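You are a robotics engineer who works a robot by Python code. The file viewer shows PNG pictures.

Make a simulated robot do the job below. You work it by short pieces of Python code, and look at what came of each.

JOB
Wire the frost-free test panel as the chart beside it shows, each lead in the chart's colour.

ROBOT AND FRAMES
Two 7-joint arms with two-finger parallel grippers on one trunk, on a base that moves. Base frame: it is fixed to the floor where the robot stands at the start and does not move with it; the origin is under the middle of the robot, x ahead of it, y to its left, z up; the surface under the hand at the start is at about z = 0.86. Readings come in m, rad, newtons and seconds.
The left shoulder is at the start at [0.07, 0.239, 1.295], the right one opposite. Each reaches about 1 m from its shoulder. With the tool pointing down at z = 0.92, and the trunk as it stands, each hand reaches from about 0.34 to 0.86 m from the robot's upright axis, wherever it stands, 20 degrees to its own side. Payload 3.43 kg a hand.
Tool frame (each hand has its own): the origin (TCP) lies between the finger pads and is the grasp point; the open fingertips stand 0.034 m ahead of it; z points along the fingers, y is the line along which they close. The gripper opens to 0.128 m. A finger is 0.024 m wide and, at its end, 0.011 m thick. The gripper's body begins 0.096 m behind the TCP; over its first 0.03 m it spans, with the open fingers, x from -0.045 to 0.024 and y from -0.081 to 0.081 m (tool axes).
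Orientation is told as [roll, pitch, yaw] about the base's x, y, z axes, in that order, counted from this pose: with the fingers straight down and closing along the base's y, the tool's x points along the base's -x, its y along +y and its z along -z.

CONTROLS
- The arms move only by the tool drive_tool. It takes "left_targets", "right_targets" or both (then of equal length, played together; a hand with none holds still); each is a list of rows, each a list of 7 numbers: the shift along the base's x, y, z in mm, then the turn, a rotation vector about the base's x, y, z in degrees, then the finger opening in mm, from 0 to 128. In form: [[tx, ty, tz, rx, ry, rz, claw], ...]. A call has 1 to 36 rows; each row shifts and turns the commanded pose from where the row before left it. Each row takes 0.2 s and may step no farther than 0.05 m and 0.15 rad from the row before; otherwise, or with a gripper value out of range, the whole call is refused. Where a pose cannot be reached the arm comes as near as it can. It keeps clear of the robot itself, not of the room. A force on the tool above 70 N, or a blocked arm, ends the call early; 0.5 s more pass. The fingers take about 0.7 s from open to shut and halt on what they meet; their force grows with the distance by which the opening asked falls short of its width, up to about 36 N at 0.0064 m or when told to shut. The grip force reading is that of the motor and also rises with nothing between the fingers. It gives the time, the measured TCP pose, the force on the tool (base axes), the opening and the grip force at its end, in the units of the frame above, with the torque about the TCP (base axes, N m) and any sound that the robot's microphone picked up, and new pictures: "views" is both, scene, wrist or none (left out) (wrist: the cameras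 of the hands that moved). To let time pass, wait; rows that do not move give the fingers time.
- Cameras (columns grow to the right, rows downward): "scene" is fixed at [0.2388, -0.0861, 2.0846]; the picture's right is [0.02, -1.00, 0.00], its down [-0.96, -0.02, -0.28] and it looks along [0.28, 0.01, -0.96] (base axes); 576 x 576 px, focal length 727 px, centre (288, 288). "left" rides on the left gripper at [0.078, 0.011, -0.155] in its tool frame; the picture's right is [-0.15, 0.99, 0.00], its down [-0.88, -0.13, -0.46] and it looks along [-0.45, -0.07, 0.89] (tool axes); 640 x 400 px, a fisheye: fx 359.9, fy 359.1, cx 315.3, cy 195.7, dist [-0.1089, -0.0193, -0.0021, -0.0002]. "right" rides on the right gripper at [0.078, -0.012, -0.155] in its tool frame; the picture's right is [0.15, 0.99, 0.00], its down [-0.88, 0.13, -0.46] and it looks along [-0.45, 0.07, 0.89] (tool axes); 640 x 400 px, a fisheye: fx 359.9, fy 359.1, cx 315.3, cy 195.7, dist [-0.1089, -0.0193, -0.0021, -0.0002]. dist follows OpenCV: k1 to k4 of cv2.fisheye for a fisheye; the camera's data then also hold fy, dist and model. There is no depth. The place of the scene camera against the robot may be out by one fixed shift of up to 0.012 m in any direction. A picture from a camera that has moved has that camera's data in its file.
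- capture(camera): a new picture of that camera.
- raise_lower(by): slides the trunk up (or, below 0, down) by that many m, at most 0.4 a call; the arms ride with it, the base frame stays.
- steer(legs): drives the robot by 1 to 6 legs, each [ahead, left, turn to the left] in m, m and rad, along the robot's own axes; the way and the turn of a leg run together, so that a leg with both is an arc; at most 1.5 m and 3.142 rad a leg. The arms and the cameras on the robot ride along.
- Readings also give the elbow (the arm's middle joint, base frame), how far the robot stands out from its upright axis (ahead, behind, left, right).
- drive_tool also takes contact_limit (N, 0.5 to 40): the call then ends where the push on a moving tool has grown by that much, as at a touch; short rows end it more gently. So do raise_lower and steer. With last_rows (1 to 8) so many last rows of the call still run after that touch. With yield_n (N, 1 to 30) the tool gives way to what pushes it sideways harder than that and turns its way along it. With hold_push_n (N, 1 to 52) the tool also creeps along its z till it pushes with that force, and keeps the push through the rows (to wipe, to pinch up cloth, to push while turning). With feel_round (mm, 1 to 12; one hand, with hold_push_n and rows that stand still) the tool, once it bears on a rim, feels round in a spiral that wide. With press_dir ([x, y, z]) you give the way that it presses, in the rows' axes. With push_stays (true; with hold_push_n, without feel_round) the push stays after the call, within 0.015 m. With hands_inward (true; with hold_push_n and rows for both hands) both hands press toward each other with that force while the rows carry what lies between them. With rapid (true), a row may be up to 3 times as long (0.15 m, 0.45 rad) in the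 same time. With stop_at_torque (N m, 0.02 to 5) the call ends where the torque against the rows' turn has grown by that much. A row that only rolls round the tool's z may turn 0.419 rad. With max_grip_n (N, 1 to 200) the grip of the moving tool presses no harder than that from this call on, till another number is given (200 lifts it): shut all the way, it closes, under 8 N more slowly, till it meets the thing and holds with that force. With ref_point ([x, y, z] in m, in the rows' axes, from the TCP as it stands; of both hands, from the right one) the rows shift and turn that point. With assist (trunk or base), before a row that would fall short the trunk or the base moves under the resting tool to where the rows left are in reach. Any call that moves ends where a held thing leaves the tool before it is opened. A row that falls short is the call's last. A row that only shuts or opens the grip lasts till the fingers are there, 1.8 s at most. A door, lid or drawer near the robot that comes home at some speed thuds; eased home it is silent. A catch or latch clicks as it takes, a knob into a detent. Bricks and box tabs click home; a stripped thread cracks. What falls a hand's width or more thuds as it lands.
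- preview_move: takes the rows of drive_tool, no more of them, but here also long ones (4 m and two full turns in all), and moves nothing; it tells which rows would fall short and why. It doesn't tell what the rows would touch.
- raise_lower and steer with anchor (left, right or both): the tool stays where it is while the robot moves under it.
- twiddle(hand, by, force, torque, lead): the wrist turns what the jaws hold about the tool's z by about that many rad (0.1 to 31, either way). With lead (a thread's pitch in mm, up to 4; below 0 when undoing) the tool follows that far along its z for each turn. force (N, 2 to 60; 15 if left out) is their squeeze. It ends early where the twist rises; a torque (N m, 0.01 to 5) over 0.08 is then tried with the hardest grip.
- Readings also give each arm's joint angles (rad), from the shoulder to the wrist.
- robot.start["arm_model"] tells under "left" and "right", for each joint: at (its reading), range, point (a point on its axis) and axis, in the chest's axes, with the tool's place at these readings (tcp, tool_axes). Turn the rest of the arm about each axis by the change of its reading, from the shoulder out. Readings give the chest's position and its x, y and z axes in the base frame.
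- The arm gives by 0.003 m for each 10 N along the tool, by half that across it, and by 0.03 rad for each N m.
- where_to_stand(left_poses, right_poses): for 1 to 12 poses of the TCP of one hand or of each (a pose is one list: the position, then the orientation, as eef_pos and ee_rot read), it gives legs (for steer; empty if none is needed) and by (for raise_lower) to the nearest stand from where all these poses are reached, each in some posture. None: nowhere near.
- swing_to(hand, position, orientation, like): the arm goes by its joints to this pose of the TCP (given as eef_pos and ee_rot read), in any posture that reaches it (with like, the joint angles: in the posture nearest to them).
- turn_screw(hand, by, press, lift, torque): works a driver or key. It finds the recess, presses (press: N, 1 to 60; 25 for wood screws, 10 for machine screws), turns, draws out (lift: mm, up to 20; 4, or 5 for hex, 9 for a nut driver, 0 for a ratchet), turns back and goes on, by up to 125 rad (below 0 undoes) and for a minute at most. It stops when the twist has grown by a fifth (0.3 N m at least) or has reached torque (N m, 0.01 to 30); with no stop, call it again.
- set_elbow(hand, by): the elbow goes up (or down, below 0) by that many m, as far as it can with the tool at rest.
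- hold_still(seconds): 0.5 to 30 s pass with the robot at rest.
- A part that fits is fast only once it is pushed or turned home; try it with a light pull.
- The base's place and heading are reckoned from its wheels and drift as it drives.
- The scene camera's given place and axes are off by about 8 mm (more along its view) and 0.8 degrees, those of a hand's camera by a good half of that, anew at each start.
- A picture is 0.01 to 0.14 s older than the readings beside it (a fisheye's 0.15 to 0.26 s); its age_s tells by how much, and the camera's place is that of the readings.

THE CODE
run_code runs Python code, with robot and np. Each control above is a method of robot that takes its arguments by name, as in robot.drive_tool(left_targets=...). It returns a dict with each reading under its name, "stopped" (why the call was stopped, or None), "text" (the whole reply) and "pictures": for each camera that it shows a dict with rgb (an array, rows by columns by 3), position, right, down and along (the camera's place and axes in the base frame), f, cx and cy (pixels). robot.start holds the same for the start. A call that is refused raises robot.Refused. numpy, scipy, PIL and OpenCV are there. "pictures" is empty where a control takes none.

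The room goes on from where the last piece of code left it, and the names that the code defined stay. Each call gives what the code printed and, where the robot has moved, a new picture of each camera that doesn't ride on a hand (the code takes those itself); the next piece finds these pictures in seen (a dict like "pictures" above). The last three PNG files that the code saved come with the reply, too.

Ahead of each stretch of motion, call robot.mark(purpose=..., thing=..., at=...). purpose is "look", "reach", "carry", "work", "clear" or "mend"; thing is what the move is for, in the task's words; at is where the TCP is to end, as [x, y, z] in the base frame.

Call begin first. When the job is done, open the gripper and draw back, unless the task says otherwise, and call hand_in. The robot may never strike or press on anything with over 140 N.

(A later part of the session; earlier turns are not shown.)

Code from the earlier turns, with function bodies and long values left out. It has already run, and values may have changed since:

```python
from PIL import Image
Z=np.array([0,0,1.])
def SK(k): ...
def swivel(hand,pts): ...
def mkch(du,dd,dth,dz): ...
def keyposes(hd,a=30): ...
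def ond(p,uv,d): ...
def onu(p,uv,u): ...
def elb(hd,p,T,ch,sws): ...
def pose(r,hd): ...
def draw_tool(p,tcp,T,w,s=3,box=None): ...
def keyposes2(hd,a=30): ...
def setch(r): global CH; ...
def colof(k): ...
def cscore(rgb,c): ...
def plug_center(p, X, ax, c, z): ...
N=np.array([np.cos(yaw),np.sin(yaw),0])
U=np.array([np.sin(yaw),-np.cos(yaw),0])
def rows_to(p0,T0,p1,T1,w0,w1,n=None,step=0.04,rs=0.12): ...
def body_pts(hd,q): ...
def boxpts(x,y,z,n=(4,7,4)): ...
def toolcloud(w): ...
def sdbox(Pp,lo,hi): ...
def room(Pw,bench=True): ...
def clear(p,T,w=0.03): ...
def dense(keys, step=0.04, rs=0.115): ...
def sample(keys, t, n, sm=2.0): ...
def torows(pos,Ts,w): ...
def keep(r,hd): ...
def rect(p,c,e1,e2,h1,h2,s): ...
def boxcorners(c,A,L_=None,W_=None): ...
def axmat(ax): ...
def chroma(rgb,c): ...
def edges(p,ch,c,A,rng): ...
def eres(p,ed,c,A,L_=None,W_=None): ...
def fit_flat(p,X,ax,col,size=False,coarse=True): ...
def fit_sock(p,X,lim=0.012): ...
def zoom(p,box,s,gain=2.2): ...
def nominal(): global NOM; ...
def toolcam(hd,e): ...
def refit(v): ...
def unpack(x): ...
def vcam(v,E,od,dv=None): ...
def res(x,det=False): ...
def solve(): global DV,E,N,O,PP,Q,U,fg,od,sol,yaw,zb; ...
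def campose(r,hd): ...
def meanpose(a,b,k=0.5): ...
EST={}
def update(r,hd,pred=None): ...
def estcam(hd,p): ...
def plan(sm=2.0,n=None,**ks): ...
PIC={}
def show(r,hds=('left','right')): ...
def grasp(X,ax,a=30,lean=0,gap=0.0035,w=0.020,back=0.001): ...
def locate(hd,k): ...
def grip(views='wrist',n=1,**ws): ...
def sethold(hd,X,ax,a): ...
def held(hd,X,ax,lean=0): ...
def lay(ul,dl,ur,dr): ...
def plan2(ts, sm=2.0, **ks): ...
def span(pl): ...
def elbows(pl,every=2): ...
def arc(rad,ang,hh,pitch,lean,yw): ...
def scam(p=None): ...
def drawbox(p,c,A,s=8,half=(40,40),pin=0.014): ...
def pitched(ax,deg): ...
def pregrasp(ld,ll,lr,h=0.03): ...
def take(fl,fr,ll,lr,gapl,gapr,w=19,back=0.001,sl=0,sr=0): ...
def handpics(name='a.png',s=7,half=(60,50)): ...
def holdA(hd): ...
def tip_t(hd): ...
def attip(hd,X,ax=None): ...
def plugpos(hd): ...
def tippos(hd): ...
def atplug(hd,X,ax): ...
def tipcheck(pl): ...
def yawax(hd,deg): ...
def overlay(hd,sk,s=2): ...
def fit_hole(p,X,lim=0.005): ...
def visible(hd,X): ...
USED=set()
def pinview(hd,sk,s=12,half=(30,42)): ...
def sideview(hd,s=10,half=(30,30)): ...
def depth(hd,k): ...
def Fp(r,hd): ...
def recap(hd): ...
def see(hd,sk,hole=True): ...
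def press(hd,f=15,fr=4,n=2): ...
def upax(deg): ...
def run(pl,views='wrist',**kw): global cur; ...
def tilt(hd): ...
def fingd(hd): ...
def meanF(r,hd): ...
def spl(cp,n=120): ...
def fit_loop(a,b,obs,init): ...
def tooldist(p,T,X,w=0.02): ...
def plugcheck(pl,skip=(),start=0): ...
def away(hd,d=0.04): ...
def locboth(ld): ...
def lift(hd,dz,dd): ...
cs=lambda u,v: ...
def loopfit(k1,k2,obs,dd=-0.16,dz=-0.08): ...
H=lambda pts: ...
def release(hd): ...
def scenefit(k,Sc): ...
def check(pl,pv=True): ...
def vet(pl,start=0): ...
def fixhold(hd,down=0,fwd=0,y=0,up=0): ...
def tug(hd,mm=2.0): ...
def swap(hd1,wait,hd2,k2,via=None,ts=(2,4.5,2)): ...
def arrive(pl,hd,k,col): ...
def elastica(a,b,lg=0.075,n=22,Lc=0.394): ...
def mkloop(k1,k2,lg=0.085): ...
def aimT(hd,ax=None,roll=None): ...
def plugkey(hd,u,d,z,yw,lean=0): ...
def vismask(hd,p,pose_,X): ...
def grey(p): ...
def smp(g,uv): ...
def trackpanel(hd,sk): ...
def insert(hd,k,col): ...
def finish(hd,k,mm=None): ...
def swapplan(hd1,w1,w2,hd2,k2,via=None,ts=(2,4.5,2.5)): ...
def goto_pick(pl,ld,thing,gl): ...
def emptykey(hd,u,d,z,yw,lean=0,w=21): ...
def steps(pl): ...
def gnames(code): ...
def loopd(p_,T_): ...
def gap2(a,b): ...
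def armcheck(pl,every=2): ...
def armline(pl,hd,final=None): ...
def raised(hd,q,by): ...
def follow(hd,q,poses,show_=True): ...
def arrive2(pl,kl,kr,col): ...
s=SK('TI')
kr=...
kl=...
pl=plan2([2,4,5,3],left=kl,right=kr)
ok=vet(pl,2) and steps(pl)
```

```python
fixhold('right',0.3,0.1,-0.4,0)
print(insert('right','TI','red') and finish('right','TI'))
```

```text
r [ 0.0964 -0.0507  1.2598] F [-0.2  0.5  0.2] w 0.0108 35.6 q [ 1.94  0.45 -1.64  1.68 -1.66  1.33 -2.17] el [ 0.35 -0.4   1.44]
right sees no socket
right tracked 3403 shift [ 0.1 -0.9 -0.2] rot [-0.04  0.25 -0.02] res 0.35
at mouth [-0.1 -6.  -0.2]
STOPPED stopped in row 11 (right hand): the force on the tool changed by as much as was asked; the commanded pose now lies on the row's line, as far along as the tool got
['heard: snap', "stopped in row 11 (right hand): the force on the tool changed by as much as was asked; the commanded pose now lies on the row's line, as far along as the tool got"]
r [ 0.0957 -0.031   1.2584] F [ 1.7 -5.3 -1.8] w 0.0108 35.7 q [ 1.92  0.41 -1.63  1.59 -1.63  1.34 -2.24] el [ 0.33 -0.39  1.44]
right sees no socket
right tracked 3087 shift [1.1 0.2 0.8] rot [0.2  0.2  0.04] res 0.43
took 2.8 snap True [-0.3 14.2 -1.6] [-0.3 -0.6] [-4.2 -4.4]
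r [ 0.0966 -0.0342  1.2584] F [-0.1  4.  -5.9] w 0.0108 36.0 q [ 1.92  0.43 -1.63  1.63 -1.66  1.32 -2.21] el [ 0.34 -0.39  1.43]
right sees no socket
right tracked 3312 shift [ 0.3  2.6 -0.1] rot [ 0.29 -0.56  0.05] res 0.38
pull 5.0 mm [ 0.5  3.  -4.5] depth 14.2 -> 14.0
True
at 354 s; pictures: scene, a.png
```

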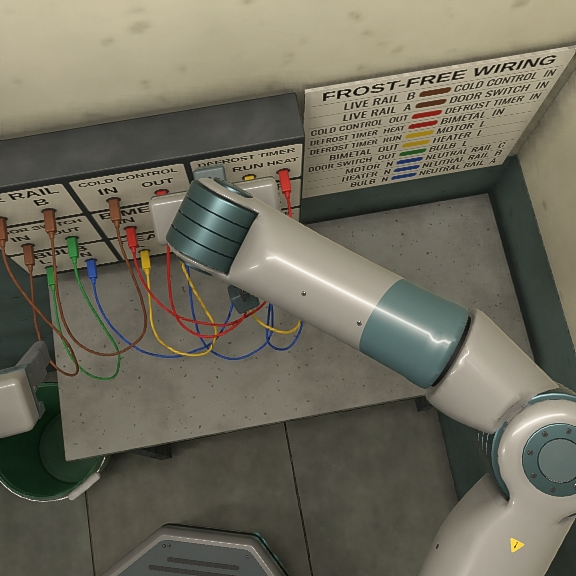

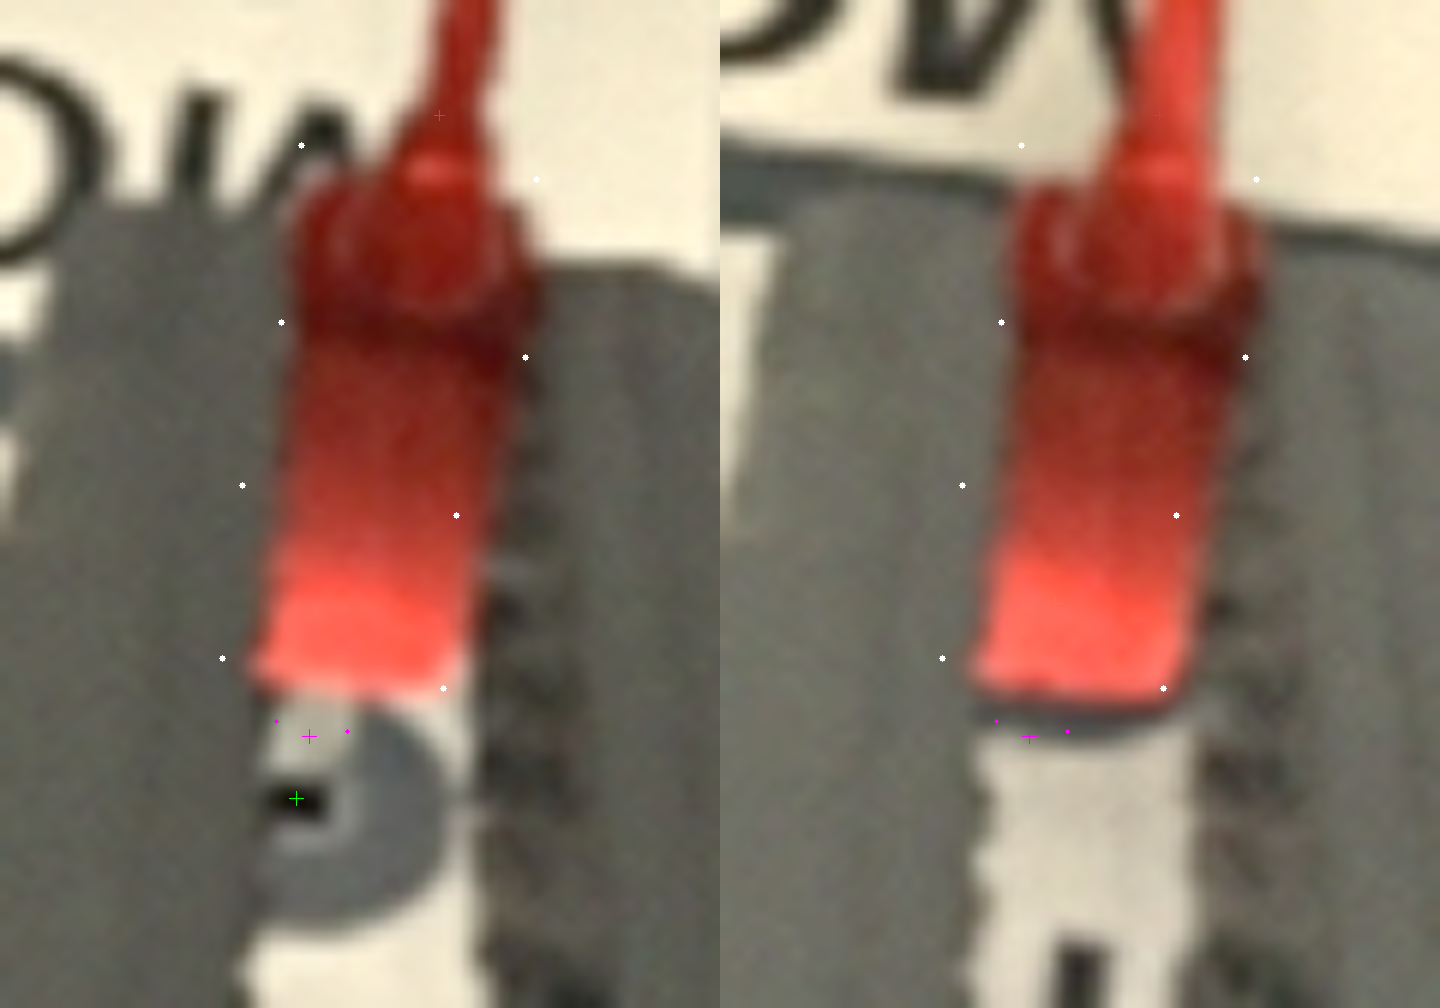

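```python
release('right')
kr=[away('right',0.04),emptykey('right',0.12,-0.13,1.32,3,0,35),emptykey('right',0.17,-0.215,1.335,8,0,70)]
pl=plan2([2,3,4],right=kr); ok=vet(pl,2) and steps(pl)
if ok:
    robot.mark(purpose='clear',thing='wired panel',at=list(map(float,kr[-1][0]))); run(pl)
    recap('left'); recap('right')
    Image.fromarray(np.hstack([PIC['left']['rgb'],PIC['right']['rgb']])).rotate(180).resize((1920,600),Image.LANCZOS).save('b.png')
    sc_=scam(); Image.fromarray(sc_['rgb']).crop((0,90,340,400)).resize((1360,1240),Image.LANCZOS).save('a.png')
    Image.fromarray(sc_['rgb']).crop((296,40,576,210)).resize((1680,1020),Image.LANCZOS).save('c.png')
print(sorted(USED),len(USED))
```

```text
r [ 0.0968 -0.0322  1.258 ] F [-0.1 -0.9  0.4] w 0.0206 0.1 q [ 1.92  0.43 -1.63  1.62 -1.66  1.32 -2.21] el [ 0.34 -0.39  1.43]
right 11 rows; least room (0.06, 'fing/wall') at 0
hands apart 0.124 at 5
right elbow umax 0.425 forearm to panel 0.182 j6max 1.53 err 0.0000 q [ 2.14  0.76 -1.56  2.06 -1.46  1.53 -1.98]
right to seated plugs (0.007, 'fing', 'TI', 2) to loops (0.035, 'fing', 'ML', 2)
steps {'right': (28.7, 0.022)}
r [ 0.1688 -0.2176  1.338 ] F [-0.   0.3 -0.2] w 0.0698 0.1 q [ 2.14  0.76 -1.54  2.07 -1.47  1.54 -1.97] el [ 0.43 -0.52  1.47]
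['BI', 'BO', 'CI', 'CO', 'DI', 'DO', 'HL', 'HN', 'LA', 'LB', 'ML', 'MN', 'NA', 'NB', 'NC', 'TH', 'TI', 'TR', 'UL', 'UN'] 20
at 359 s; pictures: scene, b.png, a.png, c.png
```

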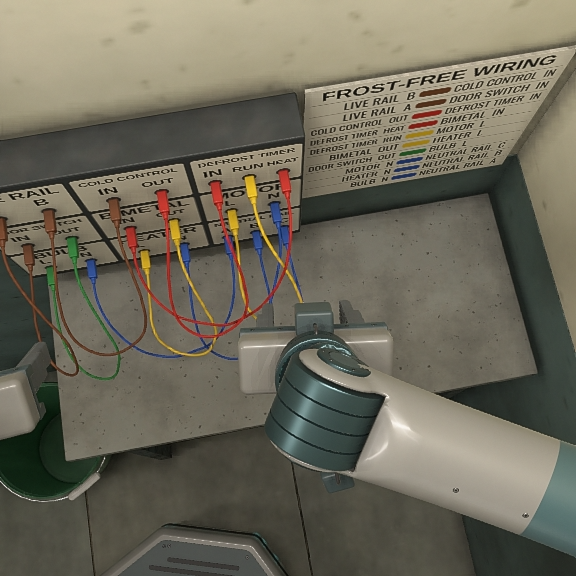

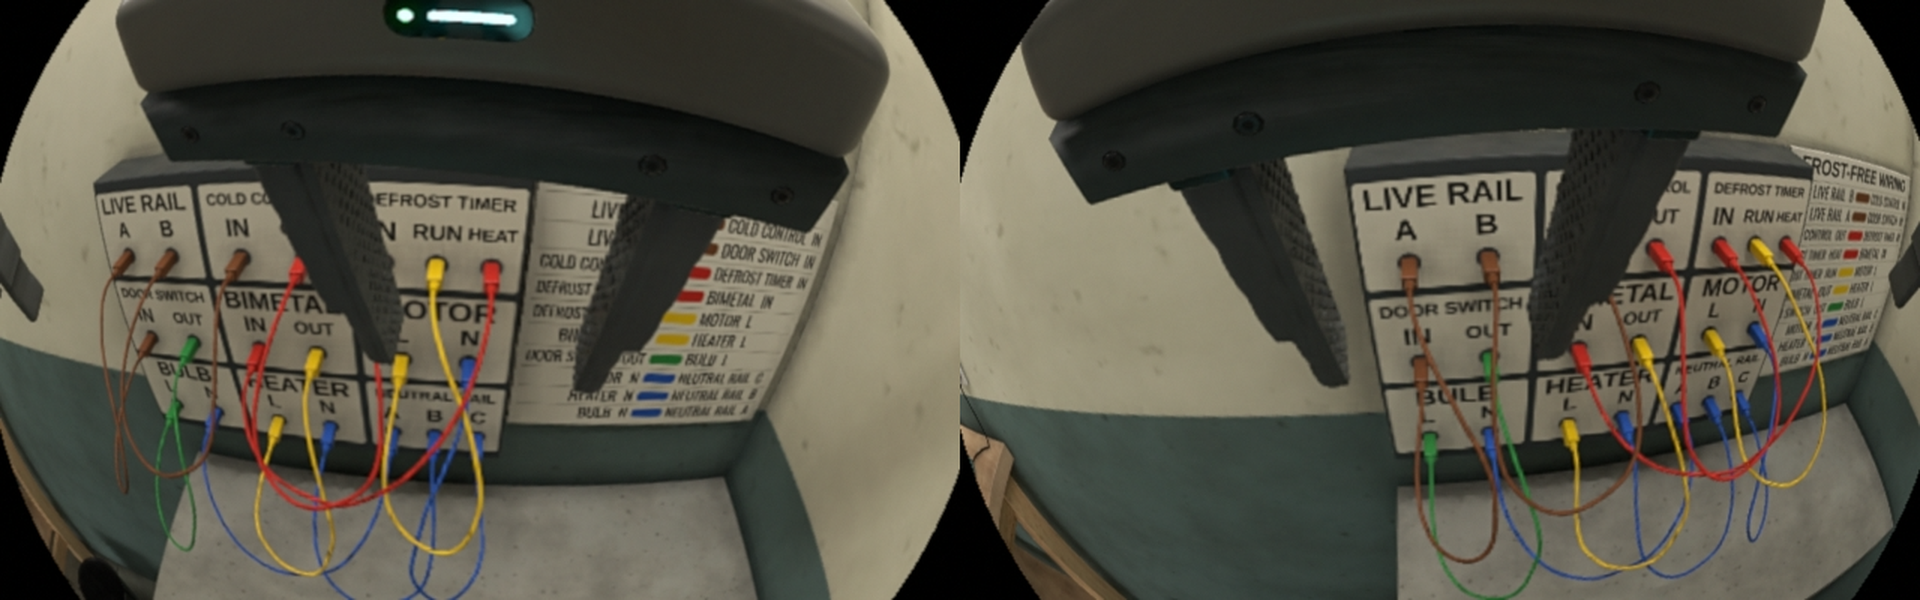

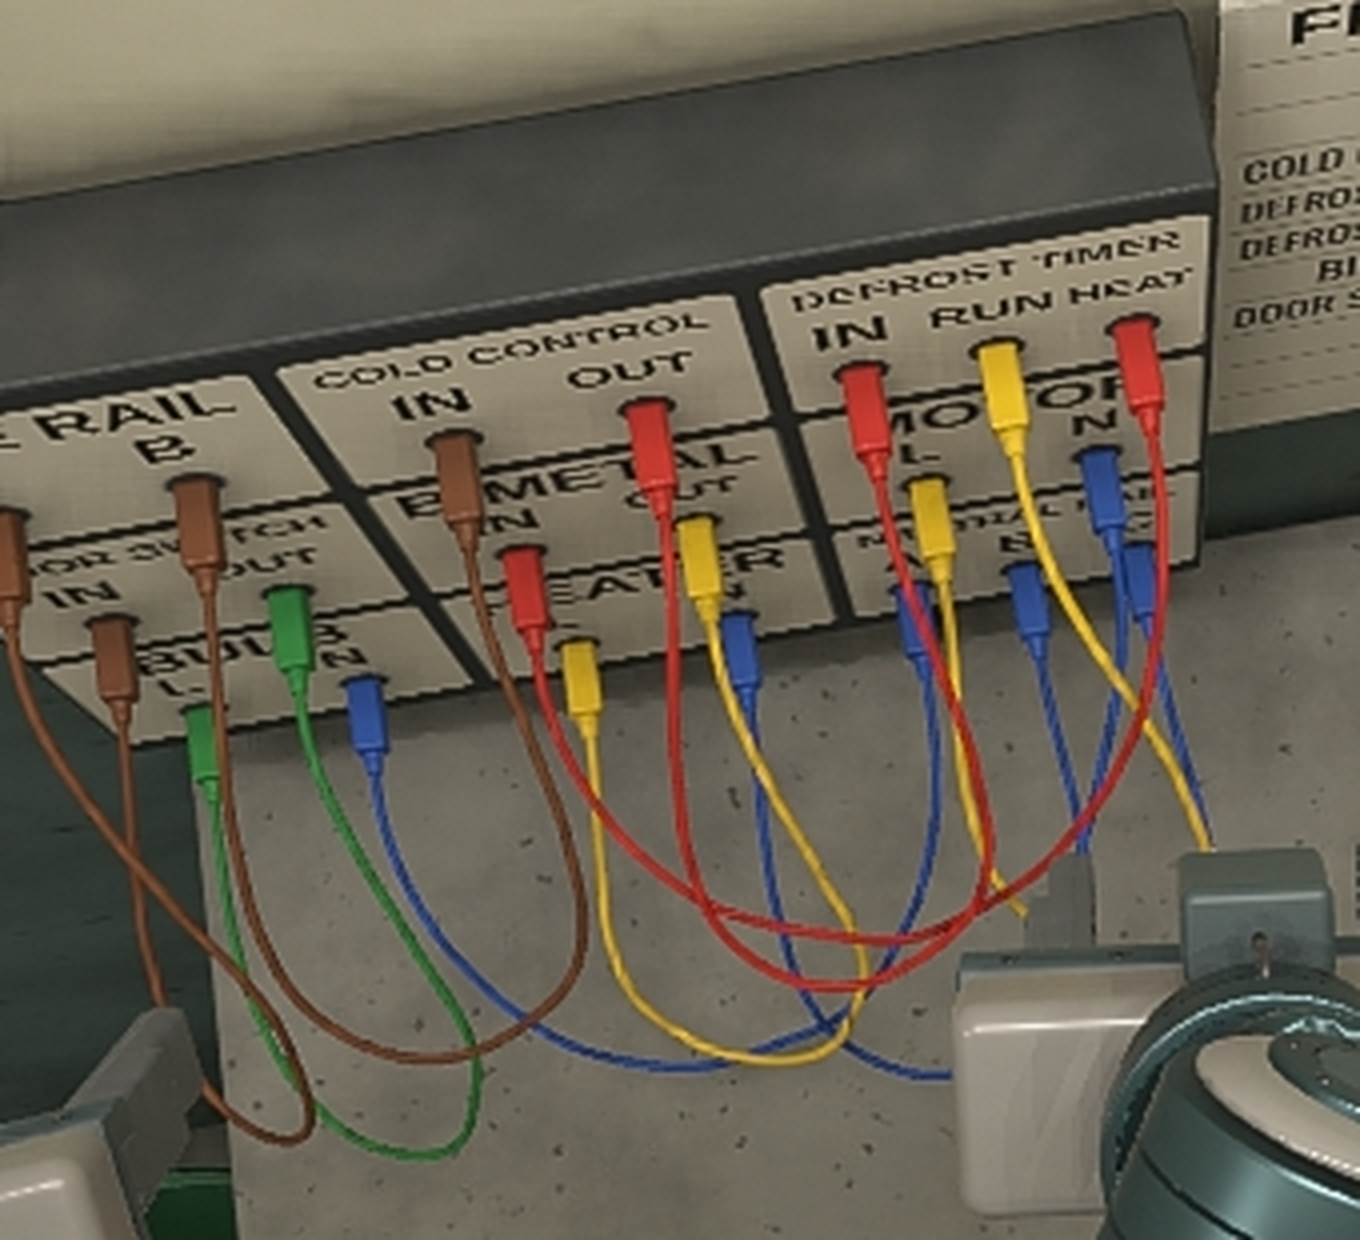

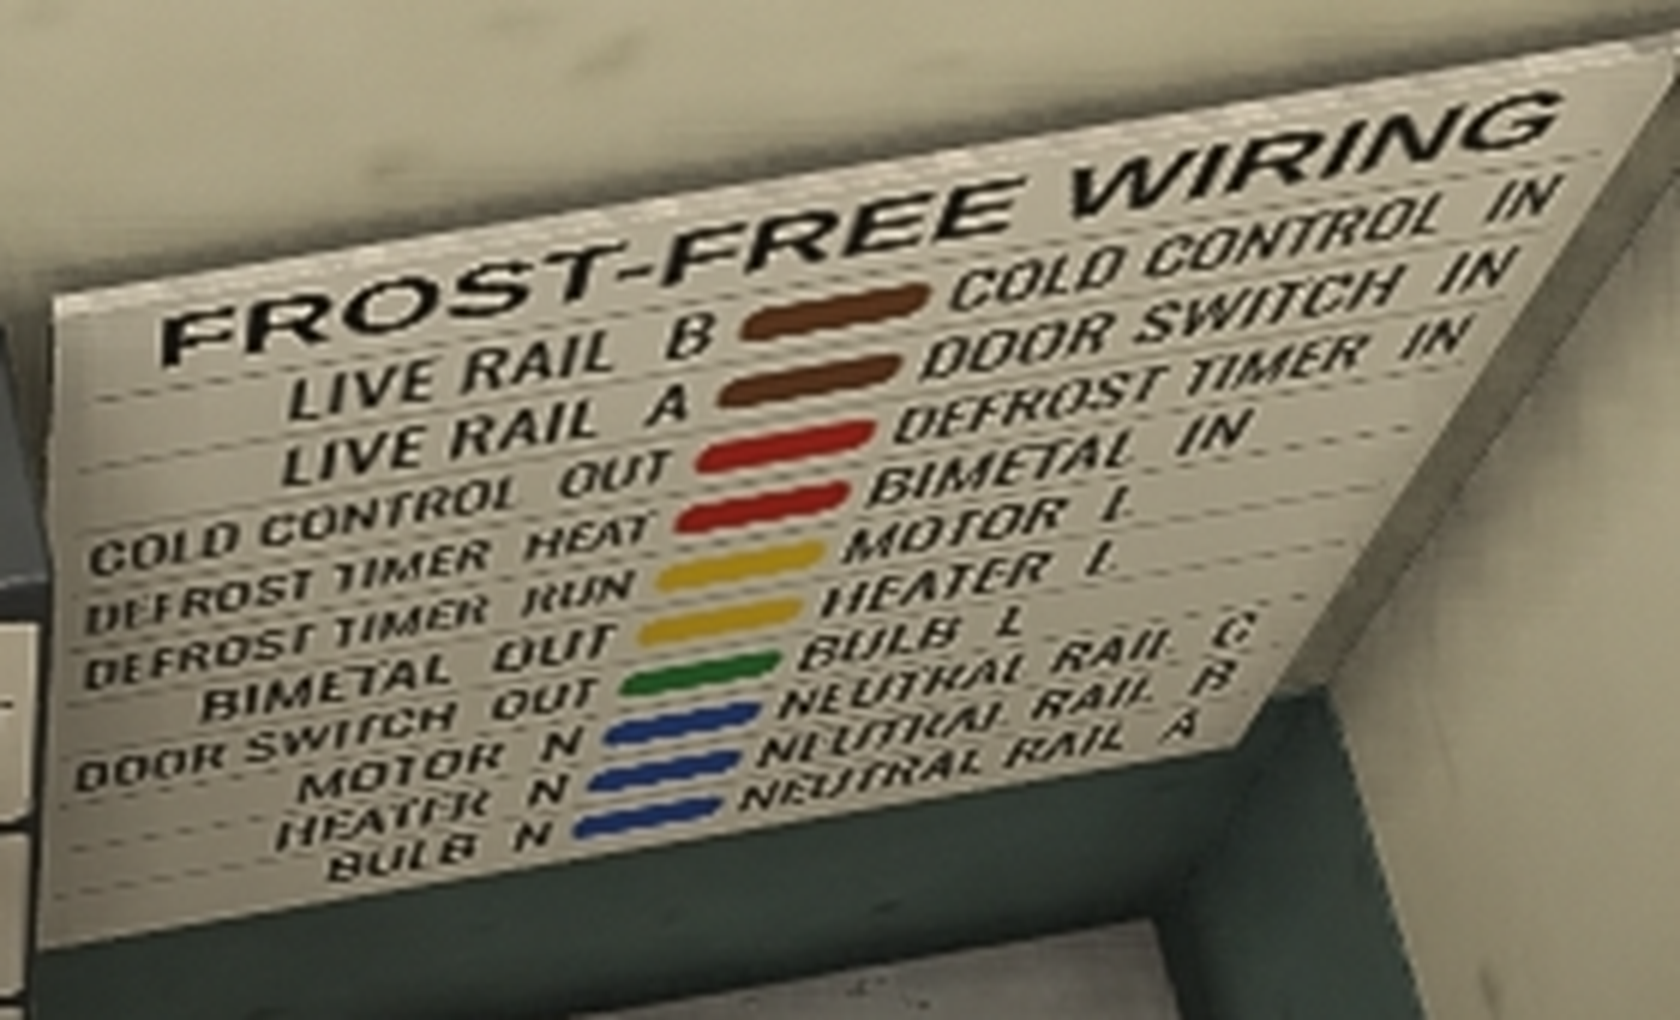

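Request:
hand_in()

```text
Handed in.
```

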